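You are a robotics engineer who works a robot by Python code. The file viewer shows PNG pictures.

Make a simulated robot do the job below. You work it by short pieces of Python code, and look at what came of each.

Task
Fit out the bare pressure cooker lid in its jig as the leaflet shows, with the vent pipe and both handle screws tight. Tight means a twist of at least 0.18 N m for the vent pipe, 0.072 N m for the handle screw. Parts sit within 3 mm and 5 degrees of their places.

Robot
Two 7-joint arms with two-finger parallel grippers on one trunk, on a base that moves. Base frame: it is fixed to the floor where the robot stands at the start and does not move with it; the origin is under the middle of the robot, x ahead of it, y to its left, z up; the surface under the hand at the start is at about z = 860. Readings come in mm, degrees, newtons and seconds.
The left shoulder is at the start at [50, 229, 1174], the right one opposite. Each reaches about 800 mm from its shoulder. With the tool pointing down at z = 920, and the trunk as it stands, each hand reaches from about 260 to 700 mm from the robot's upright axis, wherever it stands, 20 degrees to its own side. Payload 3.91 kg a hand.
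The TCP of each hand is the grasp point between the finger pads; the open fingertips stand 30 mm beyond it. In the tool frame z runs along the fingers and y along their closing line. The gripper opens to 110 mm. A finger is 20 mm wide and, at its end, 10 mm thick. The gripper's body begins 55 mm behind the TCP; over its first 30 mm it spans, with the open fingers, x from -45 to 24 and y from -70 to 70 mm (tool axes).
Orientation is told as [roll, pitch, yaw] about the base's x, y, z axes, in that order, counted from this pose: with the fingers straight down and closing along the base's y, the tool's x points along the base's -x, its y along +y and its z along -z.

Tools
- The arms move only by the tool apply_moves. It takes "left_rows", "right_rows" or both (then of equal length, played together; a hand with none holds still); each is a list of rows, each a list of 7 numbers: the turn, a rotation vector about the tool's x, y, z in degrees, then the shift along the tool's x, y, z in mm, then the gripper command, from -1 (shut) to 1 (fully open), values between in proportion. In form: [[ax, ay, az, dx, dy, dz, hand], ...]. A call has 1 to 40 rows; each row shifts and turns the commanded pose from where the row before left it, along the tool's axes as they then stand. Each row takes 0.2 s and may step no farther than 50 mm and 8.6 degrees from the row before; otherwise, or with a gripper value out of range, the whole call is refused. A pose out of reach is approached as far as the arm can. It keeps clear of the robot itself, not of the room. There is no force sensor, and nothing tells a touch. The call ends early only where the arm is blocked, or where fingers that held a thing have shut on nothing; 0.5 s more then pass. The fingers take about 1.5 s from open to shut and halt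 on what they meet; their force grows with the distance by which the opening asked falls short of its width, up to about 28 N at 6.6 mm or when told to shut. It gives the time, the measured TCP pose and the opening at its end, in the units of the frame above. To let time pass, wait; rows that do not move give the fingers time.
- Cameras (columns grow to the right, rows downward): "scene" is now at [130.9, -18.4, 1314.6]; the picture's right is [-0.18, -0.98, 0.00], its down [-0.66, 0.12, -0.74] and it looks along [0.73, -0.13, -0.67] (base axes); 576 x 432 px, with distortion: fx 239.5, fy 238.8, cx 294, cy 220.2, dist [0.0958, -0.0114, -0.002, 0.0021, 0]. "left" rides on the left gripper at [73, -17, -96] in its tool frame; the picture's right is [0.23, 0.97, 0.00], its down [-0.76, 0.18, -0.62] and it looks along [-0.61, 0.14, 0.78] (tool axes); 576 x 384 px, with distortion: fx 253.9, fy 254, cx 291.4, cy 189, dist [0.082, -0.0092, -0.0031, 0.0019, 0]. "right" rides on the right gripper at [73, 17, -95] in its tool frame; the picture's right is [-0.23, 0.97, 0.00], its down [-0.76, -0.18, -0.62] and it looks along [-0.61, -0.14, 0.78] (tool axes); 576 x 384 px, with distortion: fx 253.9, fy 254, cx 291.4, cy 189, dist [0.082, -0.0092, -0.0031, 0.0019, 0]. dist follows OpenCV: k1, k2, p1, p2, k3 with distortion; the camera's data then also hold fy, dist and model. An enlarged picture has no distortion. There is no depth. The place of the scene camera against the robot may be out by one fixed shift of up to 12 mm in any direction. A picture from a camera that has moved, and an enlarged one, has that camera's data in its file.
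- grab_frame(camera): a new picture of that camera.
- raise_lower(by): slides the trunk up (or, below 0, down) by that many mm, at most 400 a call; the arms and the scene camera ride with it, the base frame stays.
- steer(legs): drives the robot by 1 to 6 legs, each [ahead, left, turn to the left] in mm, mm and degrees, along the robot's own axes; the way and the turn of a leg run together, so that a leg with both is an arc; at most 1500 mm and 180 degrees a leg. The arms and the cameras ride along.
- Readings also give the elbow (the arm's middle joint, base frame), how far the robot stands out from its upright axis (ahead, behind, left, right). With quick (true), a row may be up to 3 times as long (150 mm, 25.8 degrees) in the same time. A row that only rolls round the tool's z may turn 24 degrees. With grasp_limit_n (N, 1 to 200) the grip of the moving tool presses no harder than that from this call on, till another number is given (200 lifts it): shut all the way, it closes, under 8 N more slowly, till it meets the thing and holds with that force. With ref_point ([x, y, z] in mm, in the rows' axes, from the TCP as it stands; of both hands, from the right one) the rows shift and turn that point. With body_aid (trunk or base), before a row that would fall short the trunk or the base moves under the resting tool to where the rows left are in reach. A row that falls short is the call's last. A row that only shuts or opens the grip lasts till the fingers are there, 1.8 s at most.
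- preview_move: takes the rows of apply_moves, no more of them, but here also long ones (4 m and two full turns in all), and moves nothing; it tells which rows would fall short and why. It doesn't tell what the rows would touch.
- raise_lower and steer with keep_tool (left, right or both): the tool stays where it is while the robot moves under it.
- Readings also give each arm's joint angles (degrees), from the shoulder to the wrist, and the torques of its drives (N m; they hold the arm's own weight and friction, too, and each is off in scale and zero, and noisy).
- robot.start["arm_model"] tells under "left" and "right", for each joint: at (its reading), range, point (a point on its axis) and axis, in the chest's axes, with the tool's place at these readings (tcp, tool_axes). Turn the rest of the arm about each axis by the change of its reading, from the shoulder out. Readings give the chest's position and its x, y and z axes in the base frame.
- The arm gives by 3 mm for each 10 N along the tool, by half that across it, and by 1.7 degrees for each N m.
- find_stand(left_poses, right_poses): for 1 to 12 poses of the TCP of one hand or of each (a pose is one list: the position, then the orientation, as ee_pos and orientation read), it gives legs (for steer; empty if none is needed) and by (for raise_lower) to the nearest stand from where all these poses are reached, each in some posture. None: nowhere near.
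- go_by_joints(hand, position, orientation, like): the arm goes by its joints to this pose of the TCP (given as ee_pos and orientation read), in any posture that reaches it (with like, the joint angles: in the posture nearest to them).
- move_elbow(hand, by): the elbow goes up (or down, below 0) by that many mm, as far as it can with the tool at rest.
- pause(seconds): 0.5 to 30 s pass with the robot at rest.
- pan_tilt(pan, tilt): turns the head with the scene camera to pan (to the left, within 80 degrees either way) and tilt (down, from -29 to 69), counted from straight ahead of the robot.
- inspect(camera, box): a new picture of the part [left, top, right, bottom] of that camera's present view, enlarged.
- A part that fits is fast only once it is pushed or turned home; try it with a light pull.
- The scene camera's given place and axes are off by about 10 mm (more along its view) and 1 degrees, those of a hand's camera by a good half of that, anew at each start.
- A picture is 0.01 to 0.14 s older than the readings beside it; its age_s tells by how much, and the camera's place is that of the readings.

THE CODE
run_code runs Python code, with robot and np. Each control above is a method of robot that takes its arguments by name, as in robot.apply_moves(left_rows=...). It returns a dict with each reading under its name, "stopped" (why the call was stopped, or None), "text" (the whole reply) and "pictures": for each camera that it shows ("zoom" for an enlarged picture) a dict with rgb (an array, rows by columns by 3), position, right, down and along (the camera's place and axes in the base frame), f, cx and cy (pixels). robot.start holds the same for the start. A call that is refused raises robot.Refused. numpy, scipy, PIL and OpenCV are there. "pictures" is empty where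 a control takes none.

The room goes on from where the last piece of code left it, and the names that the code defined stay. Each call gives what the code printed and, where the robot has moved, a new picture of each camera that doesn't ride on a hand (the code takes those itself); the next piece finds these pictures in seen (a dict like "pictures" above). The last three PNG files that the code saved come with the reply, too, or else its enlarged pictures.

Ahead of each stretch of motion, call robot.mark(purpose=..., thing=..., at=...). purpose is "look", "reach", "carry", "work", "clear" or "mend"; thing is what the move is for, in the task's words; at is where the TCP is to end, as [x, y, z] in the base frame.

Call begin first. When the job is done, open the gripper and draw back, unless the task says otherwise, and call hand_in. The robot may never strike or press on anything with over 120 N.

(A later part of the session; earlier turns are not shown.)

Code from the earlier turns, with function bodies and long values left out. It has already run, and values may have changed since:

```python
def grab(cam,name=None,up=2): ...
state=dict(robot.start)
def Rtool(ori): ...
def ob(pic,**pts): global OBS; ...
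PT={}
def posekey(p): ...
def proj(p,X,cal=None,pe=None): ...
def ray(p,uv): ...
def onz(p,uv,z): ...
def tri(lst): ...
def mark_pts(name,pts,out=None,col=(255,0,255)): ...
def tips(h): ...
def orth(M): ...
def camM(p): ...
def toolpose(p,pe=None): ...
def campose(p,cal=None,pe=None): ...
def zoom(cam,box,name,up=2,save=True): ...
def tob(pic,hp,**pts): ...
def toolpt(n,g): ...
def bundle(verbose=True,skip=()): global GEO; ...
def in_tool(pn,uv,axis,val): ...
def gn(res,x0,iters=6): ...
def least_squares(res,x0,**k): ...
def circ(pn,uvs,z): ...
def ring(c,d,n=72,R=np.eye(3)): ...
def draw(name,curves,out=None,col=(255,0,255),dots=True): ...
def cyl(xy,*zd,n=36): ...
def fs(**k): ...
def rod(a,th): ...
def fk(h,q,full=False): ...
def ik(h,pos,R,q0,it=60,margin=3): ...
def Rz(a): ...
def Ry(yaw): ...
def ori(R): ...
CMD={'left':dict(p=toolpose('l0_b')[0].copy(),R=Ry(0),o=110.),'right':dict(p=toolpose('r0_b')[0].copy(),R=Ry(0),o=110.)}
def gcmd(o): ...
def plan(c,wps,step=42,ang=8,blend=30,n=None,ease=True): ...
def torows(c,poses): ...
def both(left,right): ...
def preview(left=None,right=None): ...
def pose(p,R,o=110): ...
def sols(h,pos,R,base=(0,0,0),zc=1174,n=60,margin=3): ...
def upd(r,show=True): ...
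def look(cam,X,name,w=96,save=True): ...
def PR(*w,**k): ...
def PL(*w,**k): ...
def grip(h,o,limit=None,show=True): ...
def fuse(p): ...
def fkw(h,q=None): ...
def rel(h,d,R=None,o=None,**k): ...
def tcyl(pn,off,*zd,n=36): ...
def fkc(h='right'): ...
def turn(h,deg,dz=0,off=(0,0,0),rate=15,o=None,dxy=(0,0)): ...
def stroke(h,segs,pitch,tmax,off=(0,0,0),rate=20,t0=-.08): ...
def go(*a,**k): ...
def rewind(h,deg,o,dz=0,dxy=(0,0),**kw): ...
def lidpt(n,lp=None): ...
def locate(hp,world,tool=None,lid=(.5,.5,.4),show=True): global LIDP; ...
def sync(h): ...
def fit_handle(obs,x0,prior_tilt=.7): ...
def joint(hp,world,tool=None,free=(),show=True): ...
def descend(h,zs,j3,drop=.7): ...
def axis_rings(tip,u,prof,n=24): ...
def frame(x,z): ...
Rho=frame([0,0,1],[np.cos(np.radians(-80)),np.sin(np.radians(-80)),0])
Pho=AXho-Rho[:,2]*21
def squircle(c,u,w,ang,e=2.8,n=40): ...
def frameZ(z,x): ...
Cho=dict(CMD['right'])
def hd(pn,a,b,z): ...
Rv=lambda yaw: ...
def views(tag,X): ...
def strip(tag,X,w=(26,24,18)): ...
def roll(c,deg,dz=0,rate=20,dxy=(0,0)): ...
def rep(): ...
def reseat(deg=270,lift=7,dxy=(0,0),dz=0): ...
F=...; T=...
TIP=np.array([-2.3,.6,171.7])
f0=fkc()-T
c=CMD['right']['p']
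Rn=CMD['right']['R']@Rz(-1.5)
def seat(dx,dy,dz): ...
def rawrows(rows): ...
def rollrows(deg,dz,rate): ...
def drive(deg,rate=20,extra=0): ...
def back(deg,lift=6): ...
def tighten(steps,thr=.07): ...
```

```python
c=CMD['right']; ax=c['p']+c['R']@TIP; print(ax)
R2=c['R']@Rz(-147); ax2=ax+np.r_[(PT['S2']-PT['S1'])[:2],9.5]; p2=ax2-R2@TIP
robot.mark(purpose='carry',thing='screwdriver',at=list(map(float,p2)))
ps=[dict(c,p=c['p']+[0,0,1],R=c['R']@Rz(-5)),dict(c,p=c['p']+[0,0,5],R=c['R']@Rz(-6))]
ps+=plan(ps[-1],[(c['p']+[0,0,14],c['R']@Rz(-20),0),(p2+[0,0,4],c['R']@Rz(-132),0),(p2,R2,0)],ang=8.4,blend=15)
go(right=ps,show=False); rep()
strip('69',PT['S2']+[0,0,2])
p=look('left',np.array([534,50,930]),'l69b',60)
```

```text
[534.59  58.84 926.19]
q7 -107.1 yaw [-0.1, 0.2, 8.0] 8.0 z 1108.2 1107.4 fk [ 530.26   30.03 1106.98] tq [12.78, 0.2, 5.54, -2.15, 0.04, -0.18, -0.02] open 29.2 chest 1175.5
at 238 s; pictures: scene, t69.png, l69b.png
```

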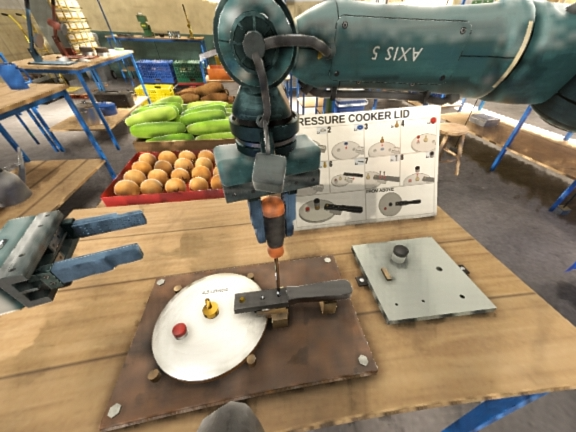

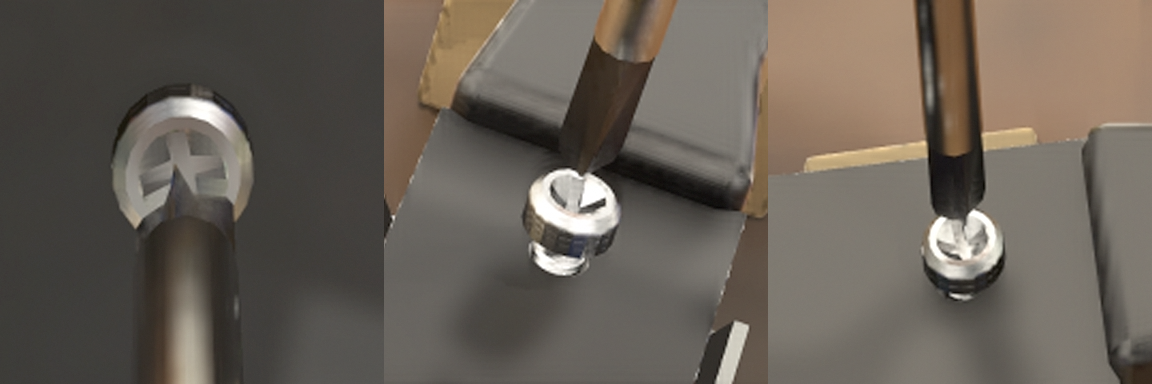

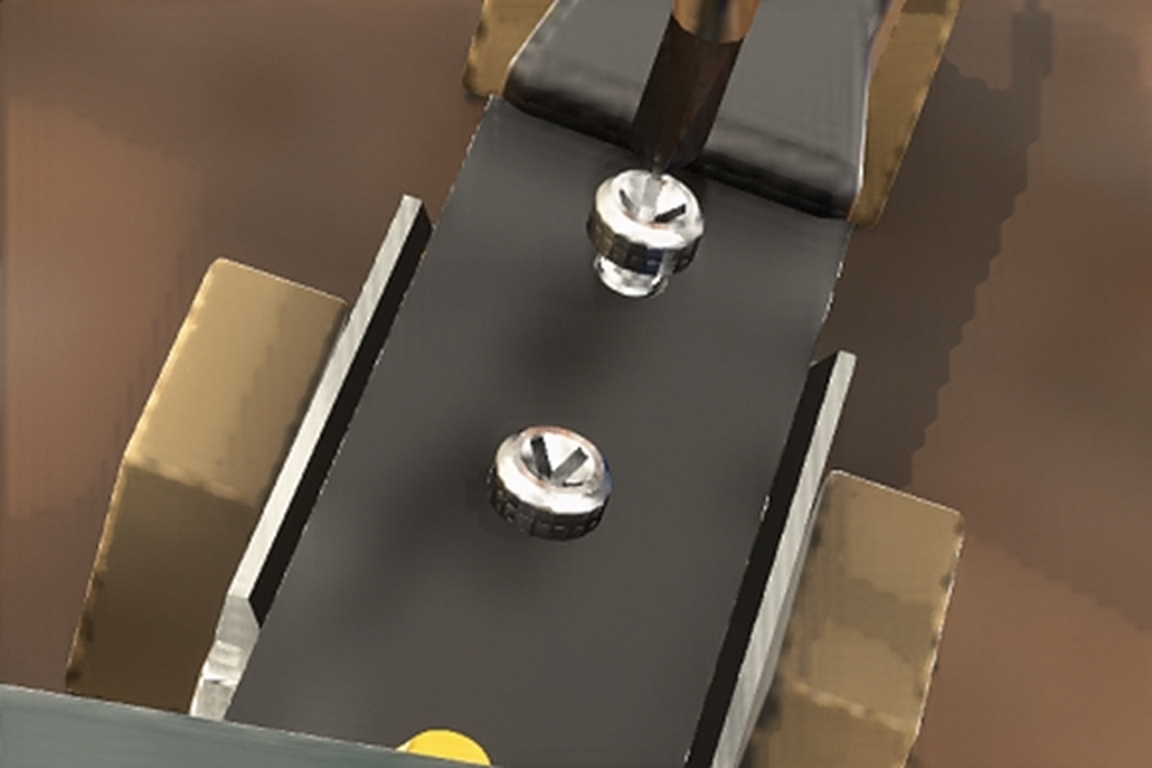

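```python
def off3(tag,lt,ls,st,ss):
    f=lambda l,s_: tri([('l'+tag,(l[0]-384+96,l[1])),('s'+tag,(s_[0]-768+96,s_[1]))])
    a=f(lt,st); b=f(ls,ss); print('screw',b,'offset',b-a); return b-a
d=off3('69',(586,168),(574,189),(959,212),(964,236))
robot.mark(purpose='work',thing='second handle screw',at=[530.5,30,1098.5])
seat(d[0]*.6,d[1]*.6,d[2]-4.0)
strip('70',PT['S2']+[0,0,2])
```

```text
screw [531.71  29.97 933.47] offset [-0.02 -0.53 -3.68]
q7 -106.9 yaw [0.3, -0.1, 8.0] 8.0 z 1101.8 1099.7 fk [ 529.88   28.67 1100.59] tq [11.47, 0.44, 4.75, -1.83, -0.03, 0.21, -0.01] open 29.2 chest 1175.6
at 239 s; pictures: scene, t70.png
```

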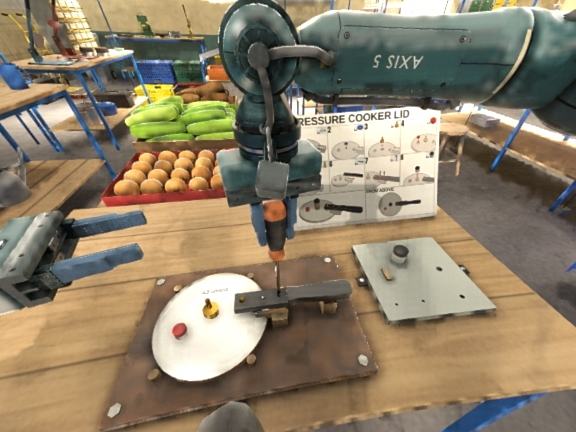

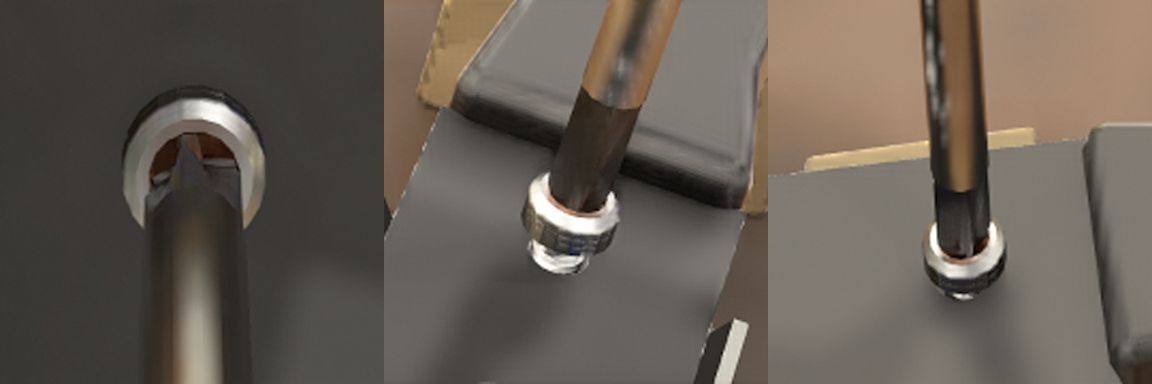

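```python
drive(270,rate=21,extra=.3); back(271,6.5)
strip('71',PT['S2']+[0,0,2])
```

```text
q7 146.0 yaw [0.2, -0.3, 97.4] 98.0 z 1101.4 1098.8 fk [ 533.81   27.79 1100.57] tq [9.55, 0.77, 2.26, -3.63, -0.38, -0.03, -0.05] open 29.2 chest 1175.5
q7 -107.5 yaw [0.2, -0.1, 8.9] 9.0 z 1104.5 1105.3 fk [ 530.15   29.16 1103.41] tq [12.91, 0.02, 5.81, -1.96, 0.09, -0.03, -0.02] open 29.2 chest 1175.7
at 246 s; pictures: scene, t71.png
```

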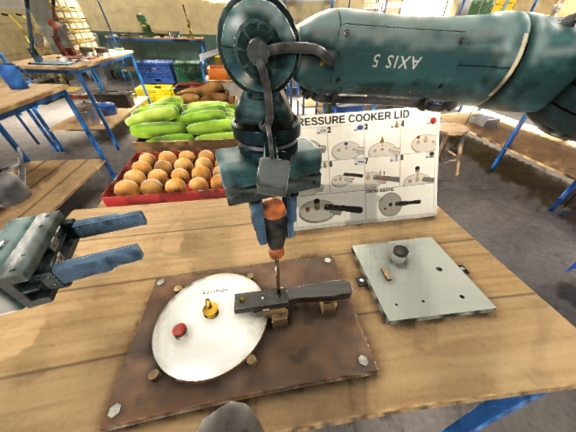

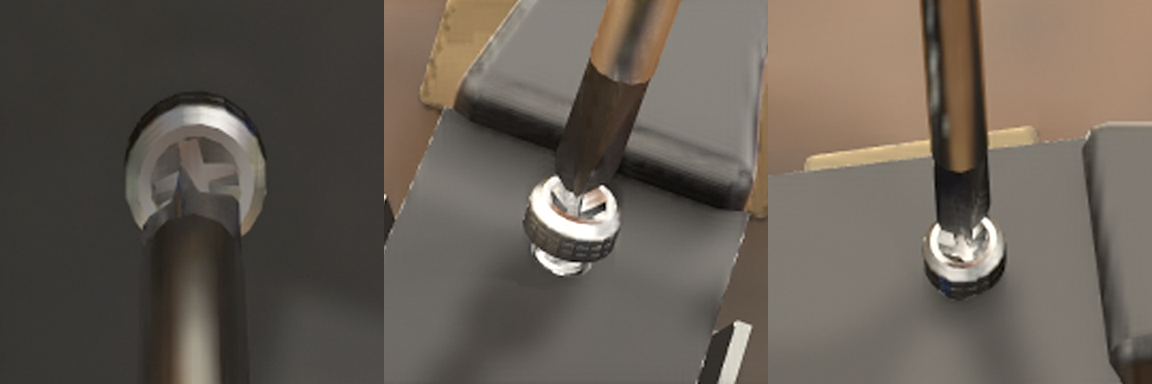

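```python
def cycle(tag,dx,dy,dz,deg=270,bk=270):
    z0=(fkc()-f0)[2]; seat(dx,dy,dz)
    if z0-(fkc()-f0)[2]<abs(dz)-2.7 and state['right_joint torques'][2]<4.2:
        print('not seated'); strip(tag,PT['S2']+[0,0,1]); return
    drive(deg,rate=21)
    if state['right_joint torques'][6]>.07: print('torque up')
    else: back(bk,7)
    strip(tag,PT['S2']+[0,0,1])
cycle('72',0,0,-4.8)
```

```text
q7 -107.4 yaw [0.5, 0.2, 8.7] 9.0 z 1101.0 1100.5 fk [ 530.86   28.25 1100.02] tq [12.01, -0.3, 4.97, -1.8, -0.26, 0.23, -0.02] open 29.2 chest 1175.7
q7 145.5 yaw [0.4, 0.1, 98.8] 99.0 z 1100.1 1099.9 fk [ 534.31   28.43 1100.12] tq [11.15, 1.34, 3.99, -4.6, -0.03, 0.05, -0.1] open 29.2 chest 1175.7
q7 -107.7 yaw [0.2, 0.0, 9.1] 9.0 z 1108.7 1106.9 fk [ 529.84   28.26 1107.49] tq [12.55, 0.1, 5.79, -2.6, 0.06, -0.04, -0.08] open 29.2 chest 1175.5
at 254 s; pictures: scene, t72.png
```

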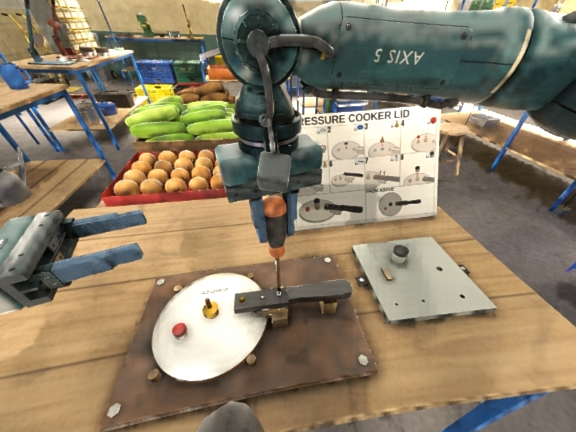

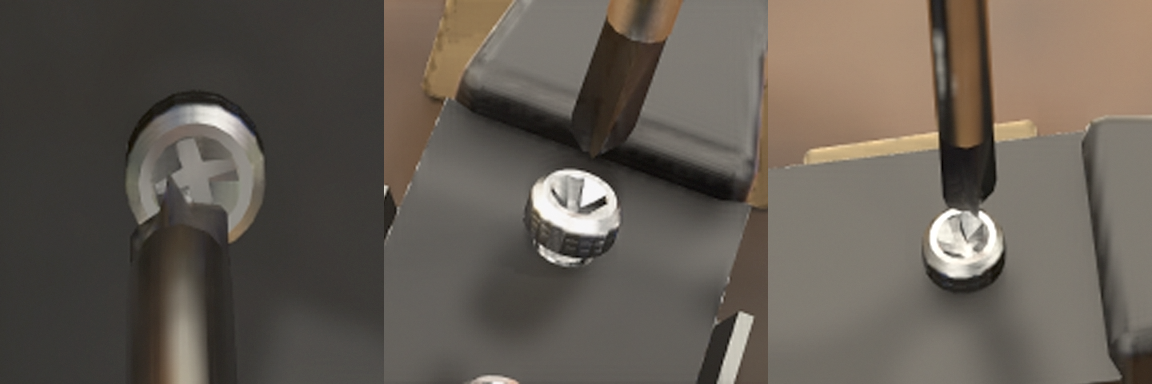

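```python
d=off3('72',(595,151),(575,189),(970,205),(964,234))
cycle('73',d[0]*.6,d[1]*.6,-7.4)
```

```text
screw [531.68  30.04 932.55] offset [ 0.32  0.7  -4.87]
q7 -107.5 yaw [0.4, 0.0, 9.0] 9.0 z 1101.2 1099.5 fk [ 530.44   28.49 1101.44] tq [11.86, -0.21, 5.09, -2.04, -0.03, 0.05, -0.05] open 29.2 chest 1175.6
q7 146.6 yaw [0.3, -0.4, 99.2] 99.0 z 1100.6 1098.9 fk [ 533.76   27.52 1100.05] tq [11.45, 1.56, 4.19, -4.7, -0.25, 0.18, -0.07] open 29.2 chest 1176.0
q7 -107.5 yaw [0.2, -0.1, 9.1] 9.0 z 1106.8 1105.9 fk [ 531.02   28.35 1106.2 ] tq [13.0, 0.26, 5.82, -2.06, 0.13, 0.01, -0.03] open 29.2 chest 1175.4
at 262 s; pictures: scene, t73.png
```

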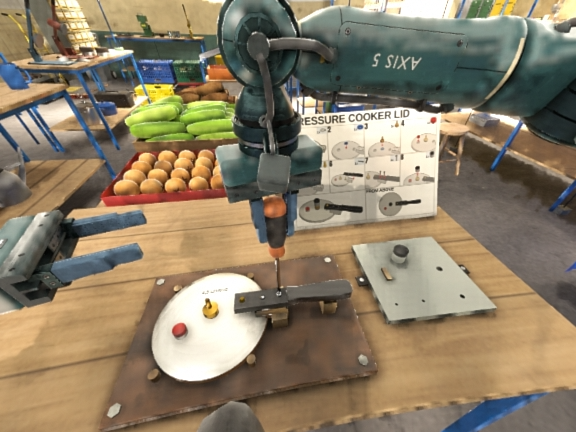

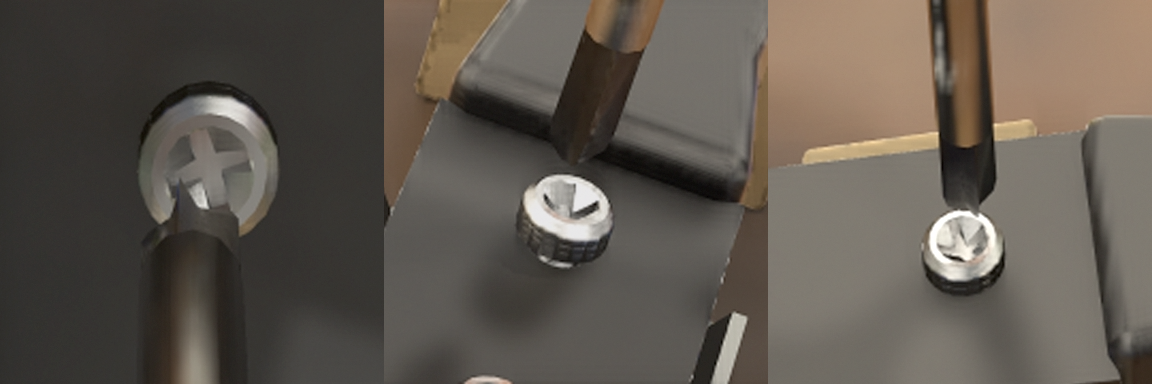

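```python
d=off3('73',(574,159),(567,194),(971,207),(963,237))
cycle('74',d[0]*.6,d[1]*.6,-7.1)
```

```text
screw [532.07  29.92 931.64] offset [-0.65  1.06 -3.73]
q7 -107.0 yaw [0.2, 0.1, 8.8] 9.0 z 1101.0 1098.8 fk [ 530.33   29.44 1100.67] tq [11.88, -0.08, 5.06, -1.61, -0.07, -0.12, -0.03] open 29.2 chest 1175.5
q7 148.3 yaw [0.2, -0.1, 98.8] 99.0 z 1101.8 1098.2 fk [ 533.89   27.83 1099.65] tq [11.46, 0.48, 4.33, -4.23, -0.02, 0.01, -0.07] open 29.2 chest 1176.0
q7 -107.3 yaw [0.1, 0.1, 9.1] 9.0 z 1106.9 1105.2 fk [ 530.77   29.06 1106.92] tq [12.81, 0.01, 5.95, -2.55, 0.18, 0.01, -0.02] open 29.2 chest 1175.4
at 270 s; pictures: scene, t74.png
```

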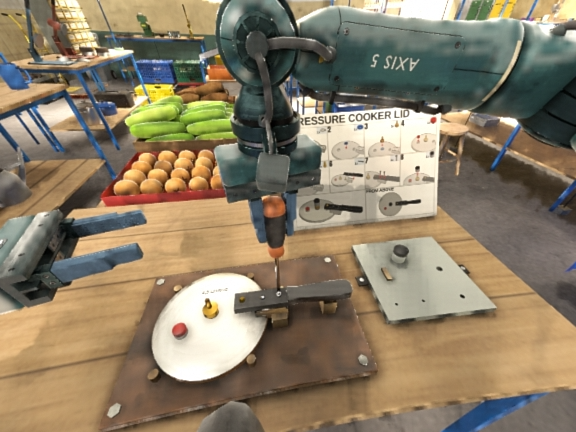

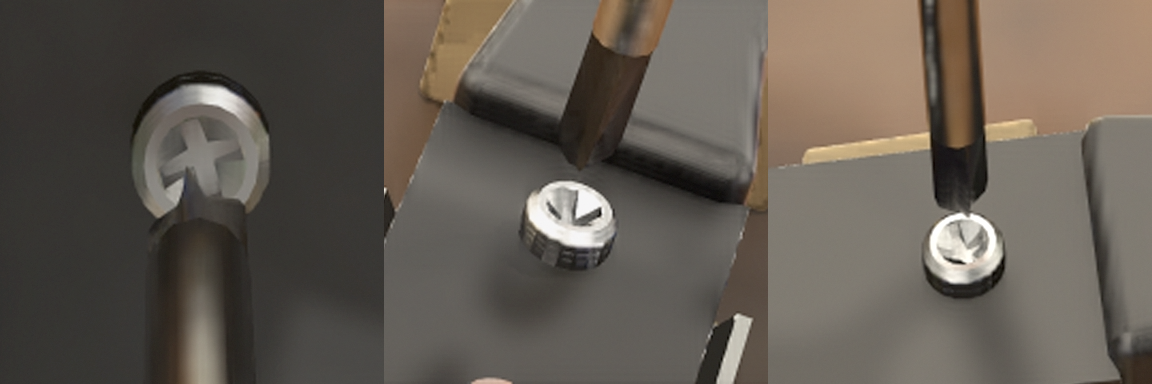

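```python
d=off3('74',(582,164),(570,201),(962,208),(963,240))
z0=(fkc()-f0)[2]; seat(d[0]*.6,d[1]*.6,-7.3)
if z0-(fkc()-f0)[2]>5:
    drive(90,extra=.6)
    if state['right_joint torques'][6]<.07: tighten([30]*6)
strip('75',PT['S2']+[0,0,0])
```

```text
screw [531.79  30.04 931.18] offset [-0.32  0.07 -4.9 ]
q7 -106.8 yaw [0.3, 0.0, 8.9] 9.0 z 1100.8 1097.9 fk [ 530.08   28.68 1100.62] tq [12.45, 0.14, 5.8, -1.92, 0.11, 0.01, -0.1] open 29.2 chest 1175.4
q7 -18.6 yaw [0.2, -0.1, -81.1] -81.0 z 1100.3 1097.1 fk [ 530.59   32.7  1098.94] tq [11.92, -0.04, 4.38, -1.95, 0.15, -0.21, -0.01] open 29.2 chest 1176.1
q7 10.1 yaw [0.0, -0.2, -111.2] -111.0 z 1100.1 1097.0 fk [ 532.29   33.34 1098.49] tq [11.87, -0.26, 4.6, -2.15, 0.04, -0.47, -0.01] open 29.2 chest 1176.1
q7 38.4 yaw [-0.3, 0.1, -141.4] -141.0 z 1099.2 1097.0 fk [ 533.42   31.39 1099.41] tq [11.62, -0.13, 4.48, -2.12, 0.08, -0.11, -0.04] open 29.2 chest 1175.2
q7 66.7 yaw [-0.3, -0.1, -171.3] -171.0 z 1099.2 1096.9 fk [ 534.83   30.2  1099.15] tq [11.95, 0.21, 4.09, -2.43, 0.02, 0.08, 0.0] open 29.2 chest 1175.2
q7 94.6 yaw [-0.2, -0.2, 158.8] 159.0 z 1100.1 1096.8 fk [ 533.79   29.4  1099.37] tq [11.97, 0.8, 4.69, -3.39, -0.3, 0.15, -0.02] open 29.2 chest 1175.2
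q7 122.6 yaw [0.0, -0.1, 128.8] 129.0 z 1098.9 1096.8 fk [ 533.69   28.55 1098.79] tq [11.91, 0.32, 4.71, -4.12, -0.01, 0.33, -0.07] open 29.2 chest 1175.2
q7 150.1 yaw [0.3, -0.1, 98.6] 99.0 z 1098.7 1096.7 fk [ 533.54   28.52 1099.05] tq [10.76, 0.68, 3.55, -3.5, 0.12, 0.24, -0.02] open 29.2 chest 1175.3
at 278 s; pictures: scene, t75.png
```

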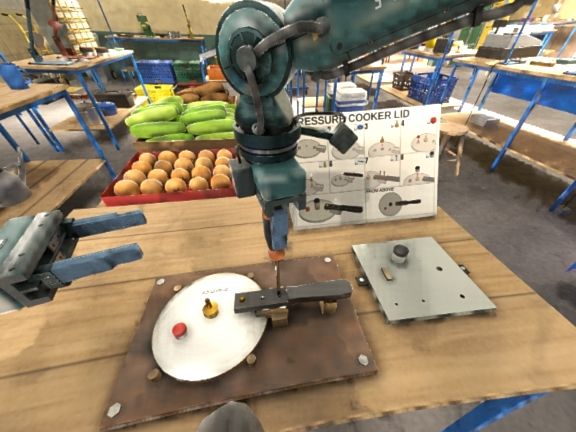

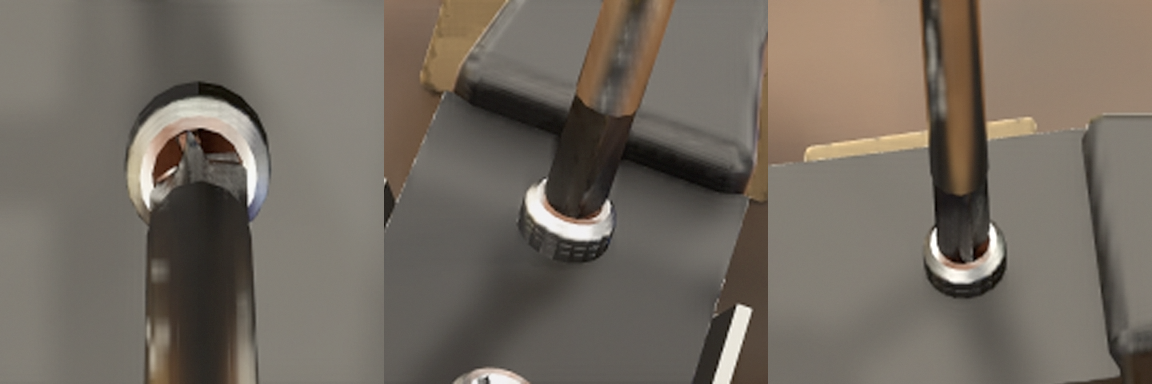

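```python
back(181,7)
strip('76',PT['S2']+[0,0,0])
```

```text
q7 -19.5 yaw [0.2, -0.1, -80.0] -80.0 z 1105.5 1103.7 fk [ 529.75   32.41 1105.09] tq [12.45, -0.06, 5.51, -2.78, 0.11, -0.07, -0.08] open 29.2 chest 1175.7
at 280 s; pictures: scene, t76.png
```

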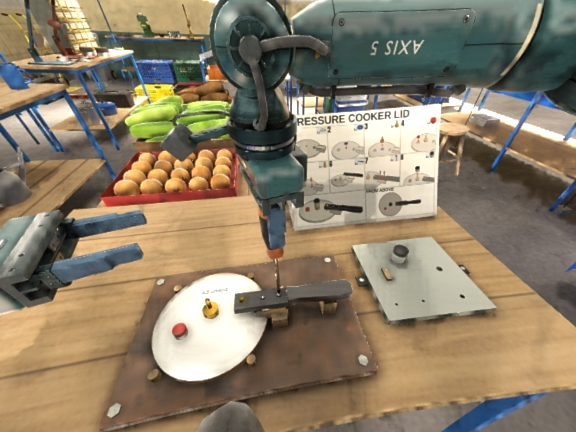

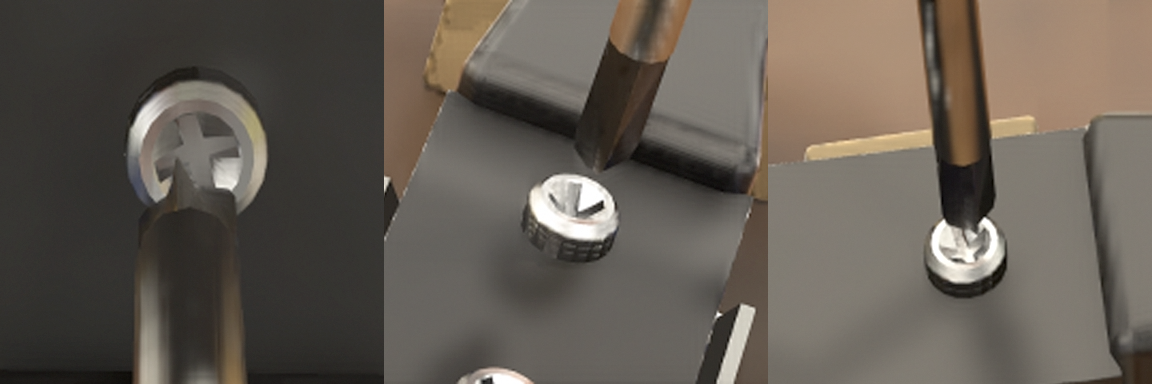

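```python
d=off3('76',(600,165),(573,194),(970,224),(965,240))
z0=(fkc()-f0)[2]; c=CMD['right']
go(right=[dict(c,p=c['p']+[d[0]*.7,d[1]*.7,z]) for z in (-1,-2.6,-4.2,-5.8,-7.1)],show=False); rep()
strip('77',PT['S2']+[0,0,0])
if z0-(fkc()-f0)[2]>5:
    tighten([25]*7)
    strip('78',PT['S2']+[0,0,0])
```

```text
screw [531.64  29.93 930.7 ] offset [ 1.3   0.44 -4.21]
q7 -19.4 yaw [0.2, 0.2, -80.2] -80.0 z 1099.6 1096.6 fk [ 531.08   31.44 1098.73] tq [12.26, 0.53, 5.39, -2.1, 0.03, 0.33, -0.06] open 29.2 chest 1175.7
q7 4.2 yaw [-0.4, 0.3, -105.3] -105.0 z 1098.7 1096.5 fk [ 532.9    31.63 1098.89] tq [12.27, 0.84, 5.62, -2.34, -0.15, 0.22, -0.1] open 29.2 chest 1175.6
q7 28.3 yaw [0.2, -0.1, -130.0] -130.0 z 1098.9 1096.5 fk [ 533.08   32.38 1098.91] tq [12.64, 0.24, 5.18, -2.81, 0.17, -0.13, -0.03] open 29.2 chest 1175.6
q7 52.3 yaw [0.2, 0.0, -155.4] -155.0 z 1098.4 1096.4 fk [ 533.79   31.96 1098.7 ] tq [12.56, 0.07, 5.36, -3.05, 0.26, -0.16, -0.05] open 29.2 chest 1175.6
q7 75.7 yaw [-0.2, -0.3, 179.5] -180.0 z 1099.5 1096.4 fk [ 534.46   30.75 1098.93] tq [12.91, 0.21, 5.16, -3.73, 0.14, 0.12, -0.05] open 29.2 chest 1175.6
q7 98.7 yaw [0.1, -0.6, 154.9] 155.0 z 1099.4 1096.3 fk [ 536.08   29.73 1098.51] tq [12.57, 0.58, 5.57, -4.12, -0.43, -0.17, -0.05] open 29.2 chest 1175.6
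q7 122.1 yaw [0.2, -0.1, 129.7] 130.0 z 1097.9 1096.3 fk [ 533.92   28.8  1098.87] tq [12.86, 1.26, 5.31, -3.94, -0.29, -0.15, -0.04] open 29.2 chest 1174.2
q7 144.7 yaw [0.5, -0.2, 104.7] 105.0 z 1099.4 1096.2 fk [ 534.96   27.99 1099.06] tq [11.05, 0.26, 4.1, -3.74, -0.33, -0.15, -0.05] open 29.2 chest 1174.3
at 288 s; pictures: scene, t77.png, t78.png
```

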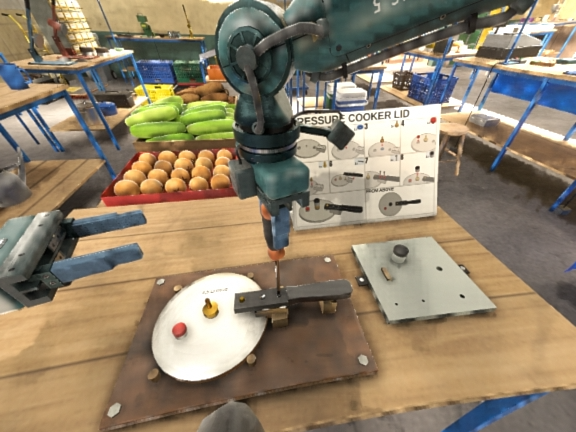

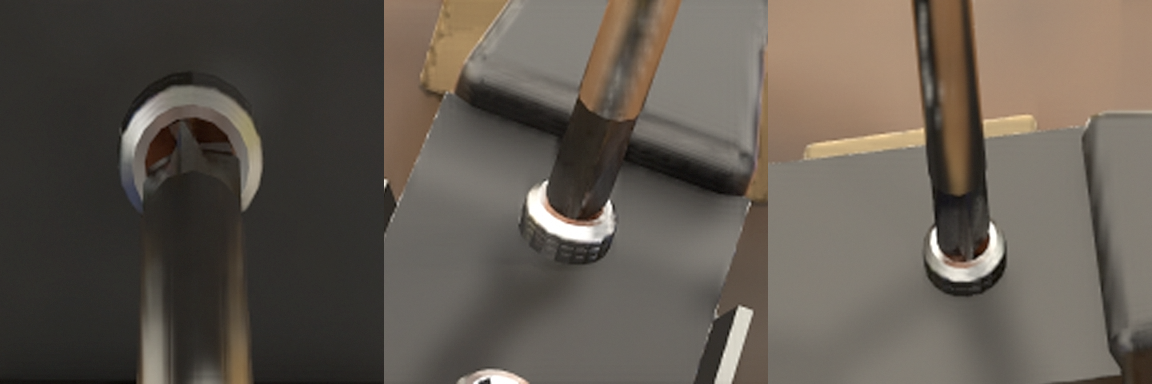

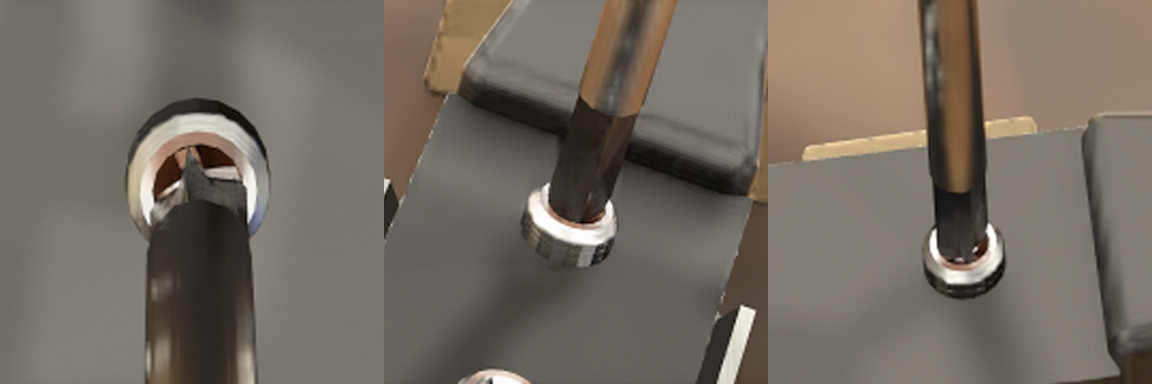

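```python
rawrows([[0,0,0,0,0,1.0,-1],[0,0,0,0,0,.6,-1]])
drive(8)
if state['right_joint torques'][6]<.09: drive(9)
strip('79',PT['S2']+[0,0,0])
p=look('left',np.array([534,48,930]),'l79b',48)
```

```text
q7 144.6 yaw [0.5, -0.3, 104.8] 105.0 z 1099.3 1094.6 fk [ 534.42   28.2  1099.31] tq [10.49, 0.8, 3.42, -3.44, -0.48, -0.18, -0.07] open 29.2 chest 1174.3
q7 151.9 yaw [0.6, 0.1, 96.8] 97.0 z 1099.3 1094.6 fk [ 534.95   28.27 1098.89] tq [10.86, 0.96, 3.17, -3.41, -0.59, -0.31, 0.03] open 29.2 chest 1174.3
q7 159.9 yaw [0.4, 0.0, 88.2] 88.0 z 1099.2 1094.6 fk [ 533.6    28.34 1098.38] tq [10.71, 0.24, 2.92, -3.88, -0.17, -0.5, 0.06] open 29.2 chest 1173.9
at 290 s; pictures: scene, t79.png, l79b.png
```

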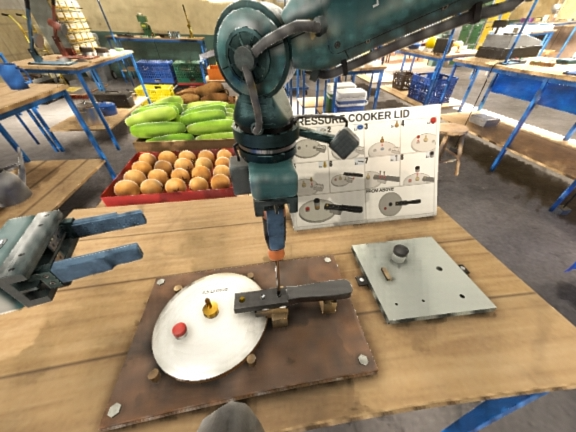

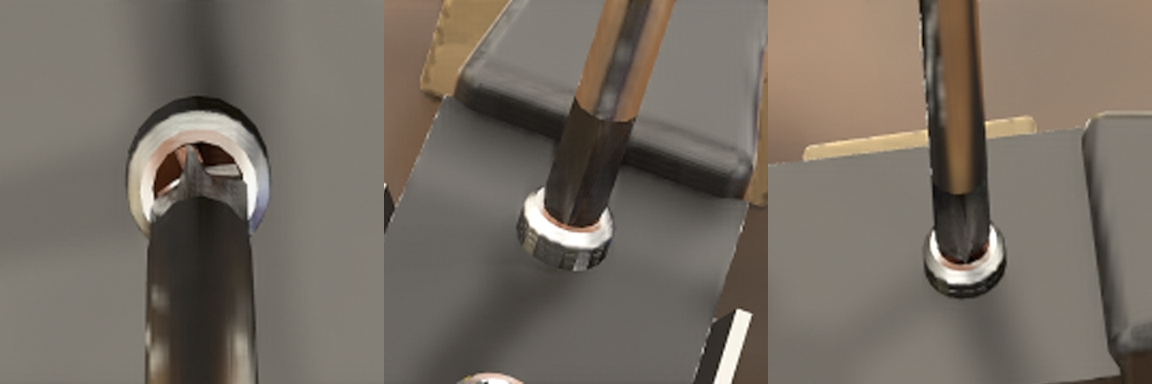

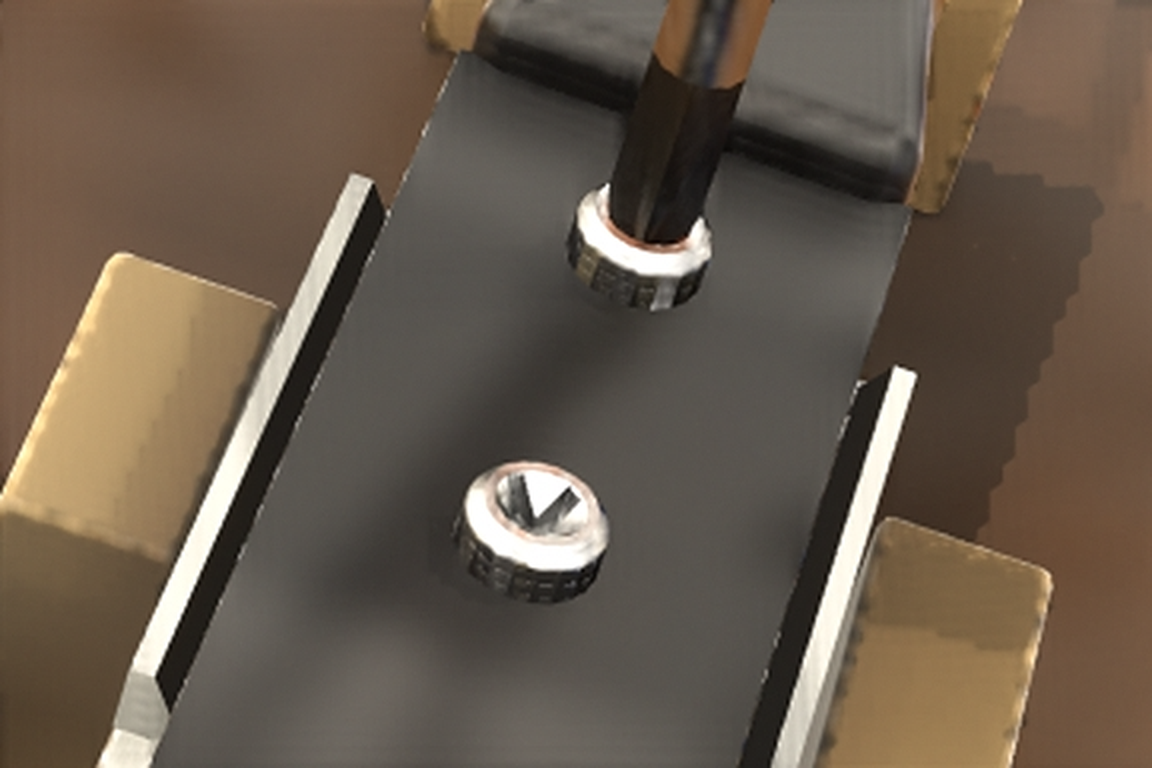

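```python
import inspect as _insp
S2top=np.array([532.2,30.5,929.6])
strip('a',S2top); rep()
```

```text
q7 159.9 yaw [0.4, 0.0, 88.2] 88.0 z 1099.2 1094.6 fk [ 533.6    28.34 1098.38] tq [10.71, 0.24, 2.92, -3.88, -0.17, -0.5, 0.06] open 29.2 chest 1173.9
at 290 s; pictures: ta.png
```

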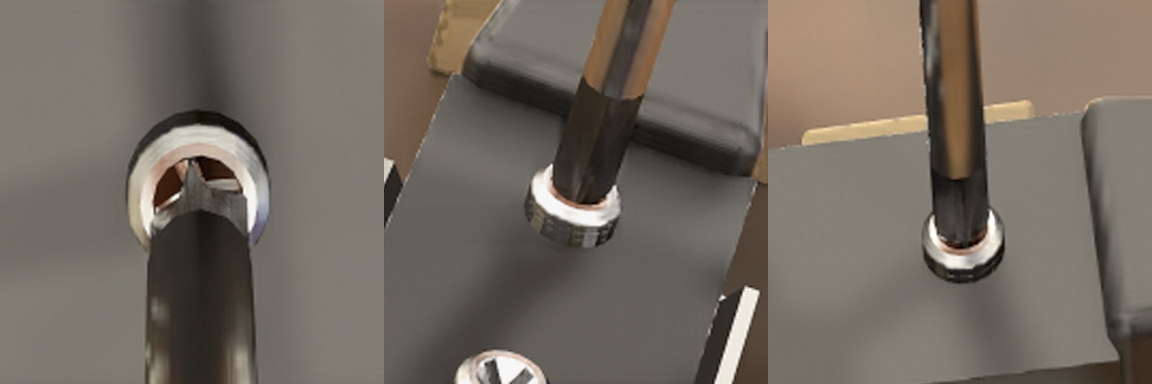

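```python
print([j['range'] for j in robot.start['arm_model']['right']['joints']] if 'joints' in robot.start['arm_model']['right'] else robot.start['arm_model']['right'])
for a in (6,10,16,24,32):
    r=robot.preview_move(right_rows=[[float(v) for v in r_] for r_ in rollrows(a,0,8)])
    print(a,r['text'][:400])
print(state['right_joint angles'])
```

```text
{'at': [-10.12, 124.48, 22.51, 116.82, -55.37, 83.15, -145.28], 'range': [[-66.0, 170.0], [-23.0, 147.0], [-147.0, 147.0], [2.0, 144.0], [-164.0, 164.0], [-115.0, 115.0], [-172.0, 172.0]], 'point': [[50.0, -164.6, 0.0], [50.0, -229.0, 0.0], [59.2, -305.7, 51.8], [100.1, -480.2, 175.7], [189.0, -438.7, 175.6], [355.5, -323.4, 151.3], [355.5, -323.3, 96.3]], 'axis': [[0.0, -1.0, 0.0], [-0.9844, 0.0, 0.1757], [0.0995, -0.8243, 0.5573], [-0.2431, 0.523, 0.8169], [0.8162, 0.5654, -0.1191], [-0.5694, 0.8221, 0.0], [0.0002, 0.0001, -1.0]], 'slides': [False, False, False, False, False, False, False], 'tcp': [355.5, -323.3, -38.7], 'tool_axes': [[-1.0, 0.0003, -0.0002], [0.0003, 1.0, 0.0001], [0.0002, 0.0001, -1.0]]}
6 every row is in reach
10 every row is in reach
16 every row is in reach
24 every row is in reach
32 every row is in reach
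[132.8, 16.1, -117.6, 103.8, -50.7, 71.4, 159.9]
at 290 s; pictures: scene
```

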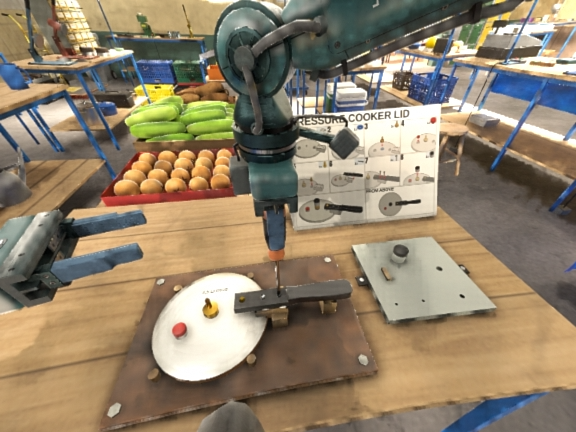

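```python
robot.mark(purpose="work",thing="handle screw",at=[float(v) for v in CMD['right']['p']])
drive(7,rate=16)
print(state['right_joint angles'])
strip('b',S2top)
```

```text
q7 166.0 yaw [0.6, 0.2, 81.2] 81.0 z 1099.2 1094.6 fk [ 534.14   28.4  1099.32] tq [10.03, 0.81, 3.3, -4.03, -0.24, -0.18, 0.09] open 29.2 chest 1173.9
[133.8, 15.6, -118.7, 103.6, -49.5, 70.7, 166.0]
at 291 s; pictures: scene, tb.png
```

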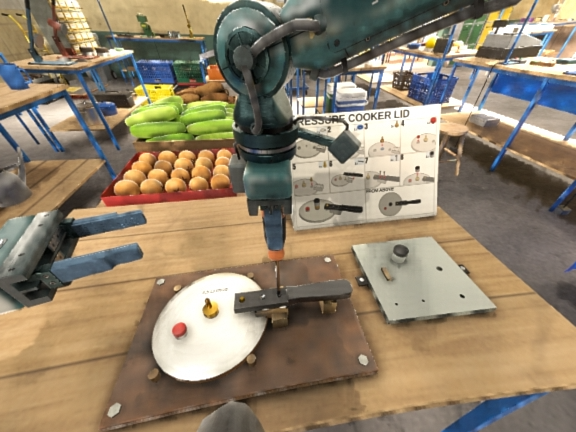

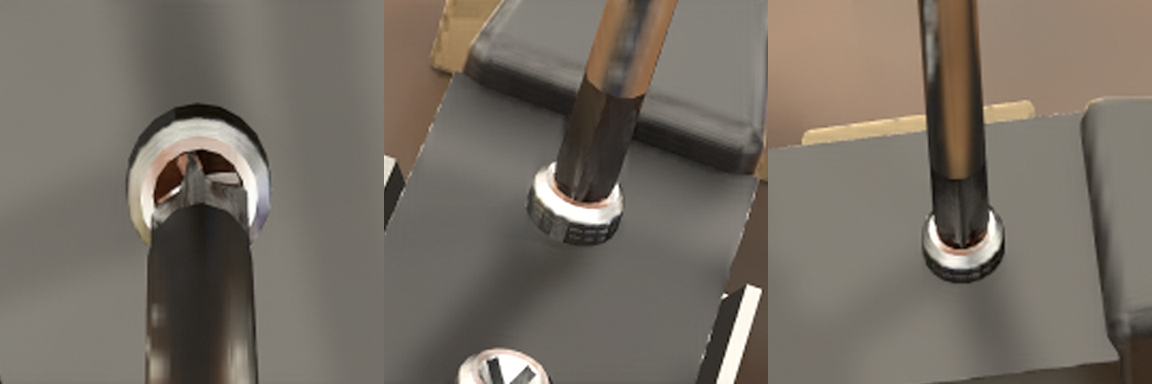

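```python
drive(7,rate=16)
print(state['right_joint angles'])
strip('c',S2top)
```

```text
q7 172.2 yaw [0.2, 0.1, 74.5] 74.0 z 1099.7 1094.6 fk [ 533.47   28.61 1098.64] tq [10.19, 0.43, 2.8, -3.92, -0.25, -0.44, 0.11] open 29.2 chest 1173.9
[134.9, 15.0, -119.9, 103.9, -48.6, 69.6, 172.2]
at 291 s; pictures: scene, tc.png
```

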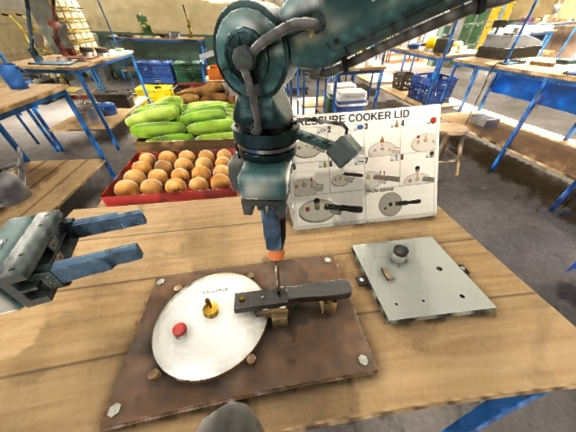

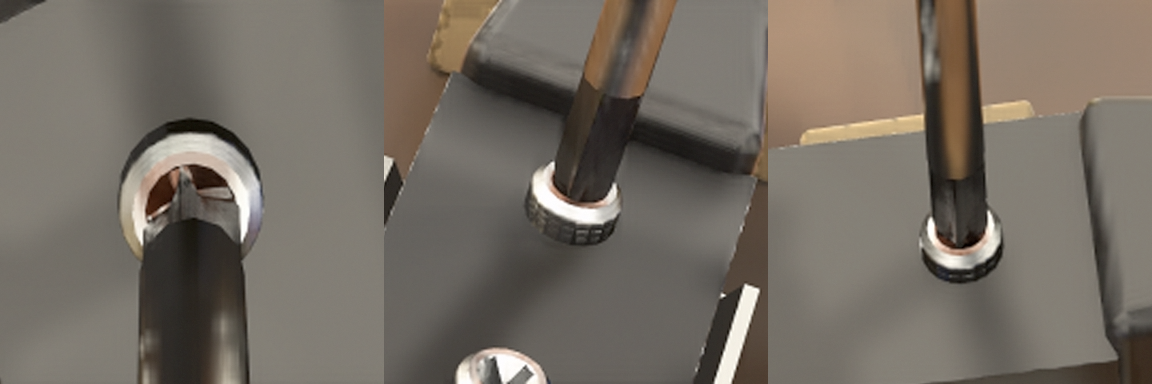

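```python
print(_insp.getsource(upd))
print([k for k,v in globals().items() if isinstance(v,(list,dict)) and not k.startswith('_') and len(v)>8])
for i in range(4):
    r=robot.grab_frame(camera='scene'); print({k:v for k,v in r.items() if 'right_joint' in k})
```

```text
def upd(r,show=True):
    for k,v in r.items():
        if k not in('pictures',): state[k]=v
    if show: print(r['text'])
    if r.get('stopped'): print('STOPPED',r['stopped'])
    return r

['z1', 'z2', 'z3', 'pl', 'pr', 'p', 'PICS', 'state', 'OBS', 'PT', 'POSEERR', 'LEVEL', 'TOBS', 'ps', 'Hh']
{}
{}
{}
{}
at 291 s; pictures: none, as the robot has not moved
```

```python
robot.mark(purpose="carry",thing="screwdriver",at=[float(v) for v in Cho['p']])
rawrows([[0,0,-6,0,0,0,-1],[0,0,-1,0,0,-5,-1],[0,0,0,0,0,-6,-1],[0,0,-3,0,0,-10,-1]])
strip('d',S2top)
```

```text
q7 163.5 yaw [-0.2, 0.0, 83.8] 84.0 z 1118.5 1115.6 fk [ 532.95   30.38 1118.52] tq [11.27, 0.81, 4.25, -4.39, 0.04, -0.14, 0.0] open 29.2 chest 1174.8
at 293 s; pictures: scene, td.png
```

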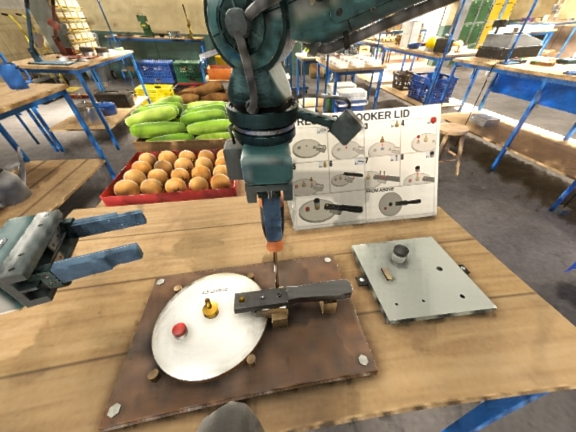

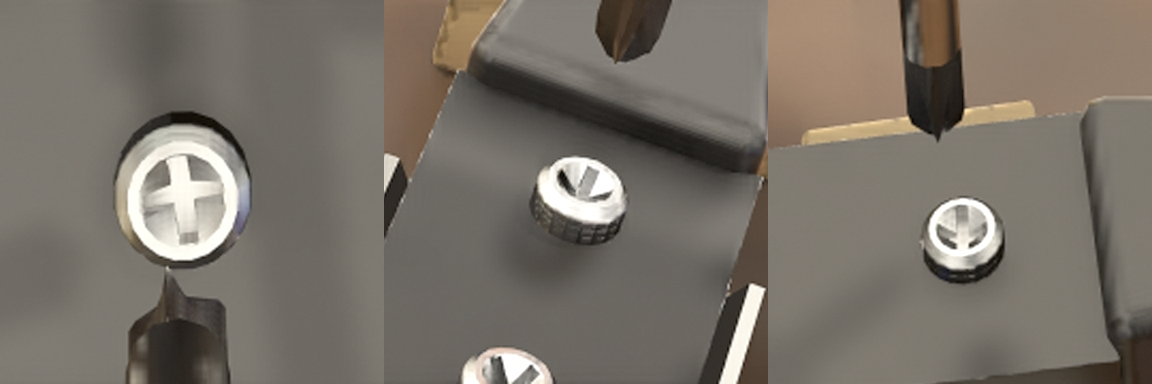

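```python
for i in range(3):
    r=robot.preview_move(right_rows=[[0,0,0,0,0,0,-1]]); print({k:v for k,v in r.items() if 'right_joint t' in k})
r=robot.pause(seconds=0.5); print(r['right_joint torques'])
r=robot.pause(seconds=0.5); print(r['right_joint torques'])
```

```text
{}
{}
{}
[11.76, 1.35, 4.47, -4.19, 0.09, -0.03, -0.08]
[11.54, 1.31, 4.6, -4.18, 0.12, -0.04, -0.06]
at 294 s; pictures: scene
```

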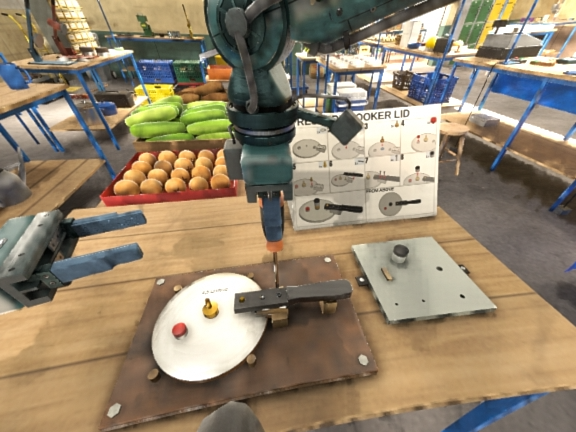

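```python
sync('right'); print(CMD['right']['p'],ori(CMD['right']['R']))
p0=CMD['right']['p'].copy(); p1=Cho['p'].copy()
f=lambda t,z: np.r_[(p0+(p1-p0)*t)[:2],z]
Rr=PR((f(.3,1140),170),(f(.7,p1[2]),280),(p1,Cho['R']),ang=8.4)
print(len(Rr))
Ll=PL((Pho,Rho,62),step=14)
Ll=[CMD['left']]*(len(Rr)-len(Ll))+Ll
print(len(Ll)); preview(left=Ll,right=Rr)
```

```text
[ 533.82   30.31 1118.11] [ 0.    0.   83.74]
38
38
every row is in reach
at 294 s; pictures: scene, 685_zoom.png
```

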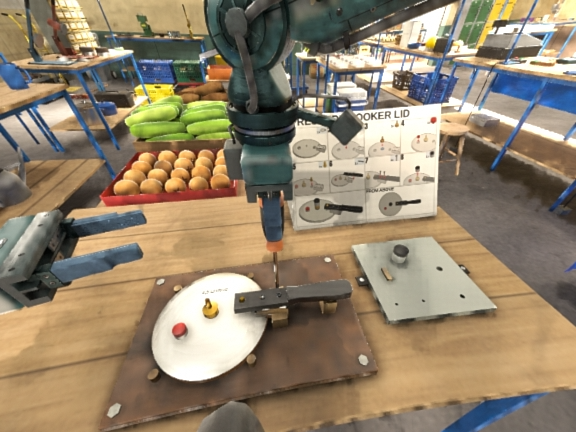

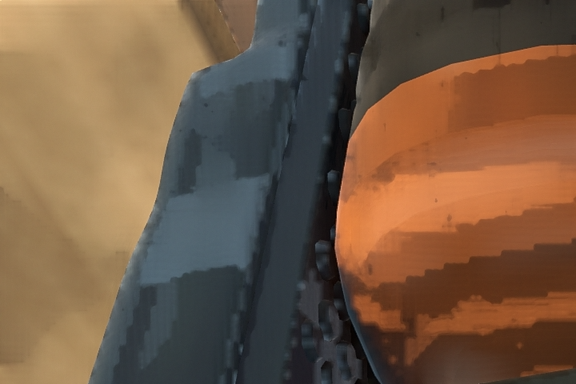

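```python
robot.mark(purpose="carry",thing="screwdriver",at=[float(v) for v in Cho['p']])
go(left=Ll,right=Rr)
H=np.array([558.7,161.5,1097])
look('left',H,'lh',260); look('scene',H,'sh',160)
```

```text
left t 302.9 cmd [ 556.35  180.68 1097.  ] [-100.   90.    0.] read [557.2, 181.6, 1096.6] [109.9, 89.5, -150.1] open 61.5 
    q [49.8, 71.2, -60.3, 122.1, -12.7, 29.7, -92.0] tq [6.74, 5.81, 5.28, 1.49, 0.3, -0.01, -0.13] chest z 1174.9
right t 302.9 cmd [ 559.56  162.47 1146.69] [-0.58  0.35 21.  ] read [560.1, 159.9, 1146.2] [-0.6, 0.5, 21.0] open 29.2 
    q [108.7, -4.9, -82.5, 72.8, -73.6, 101.5, -122.9] tq [14.06, 1.98, 5.65, -1.86, 0.14, -0.02, -0.03] chest z 1174.9
at 303 s; pictures: scene, lh.png, sh.png
```

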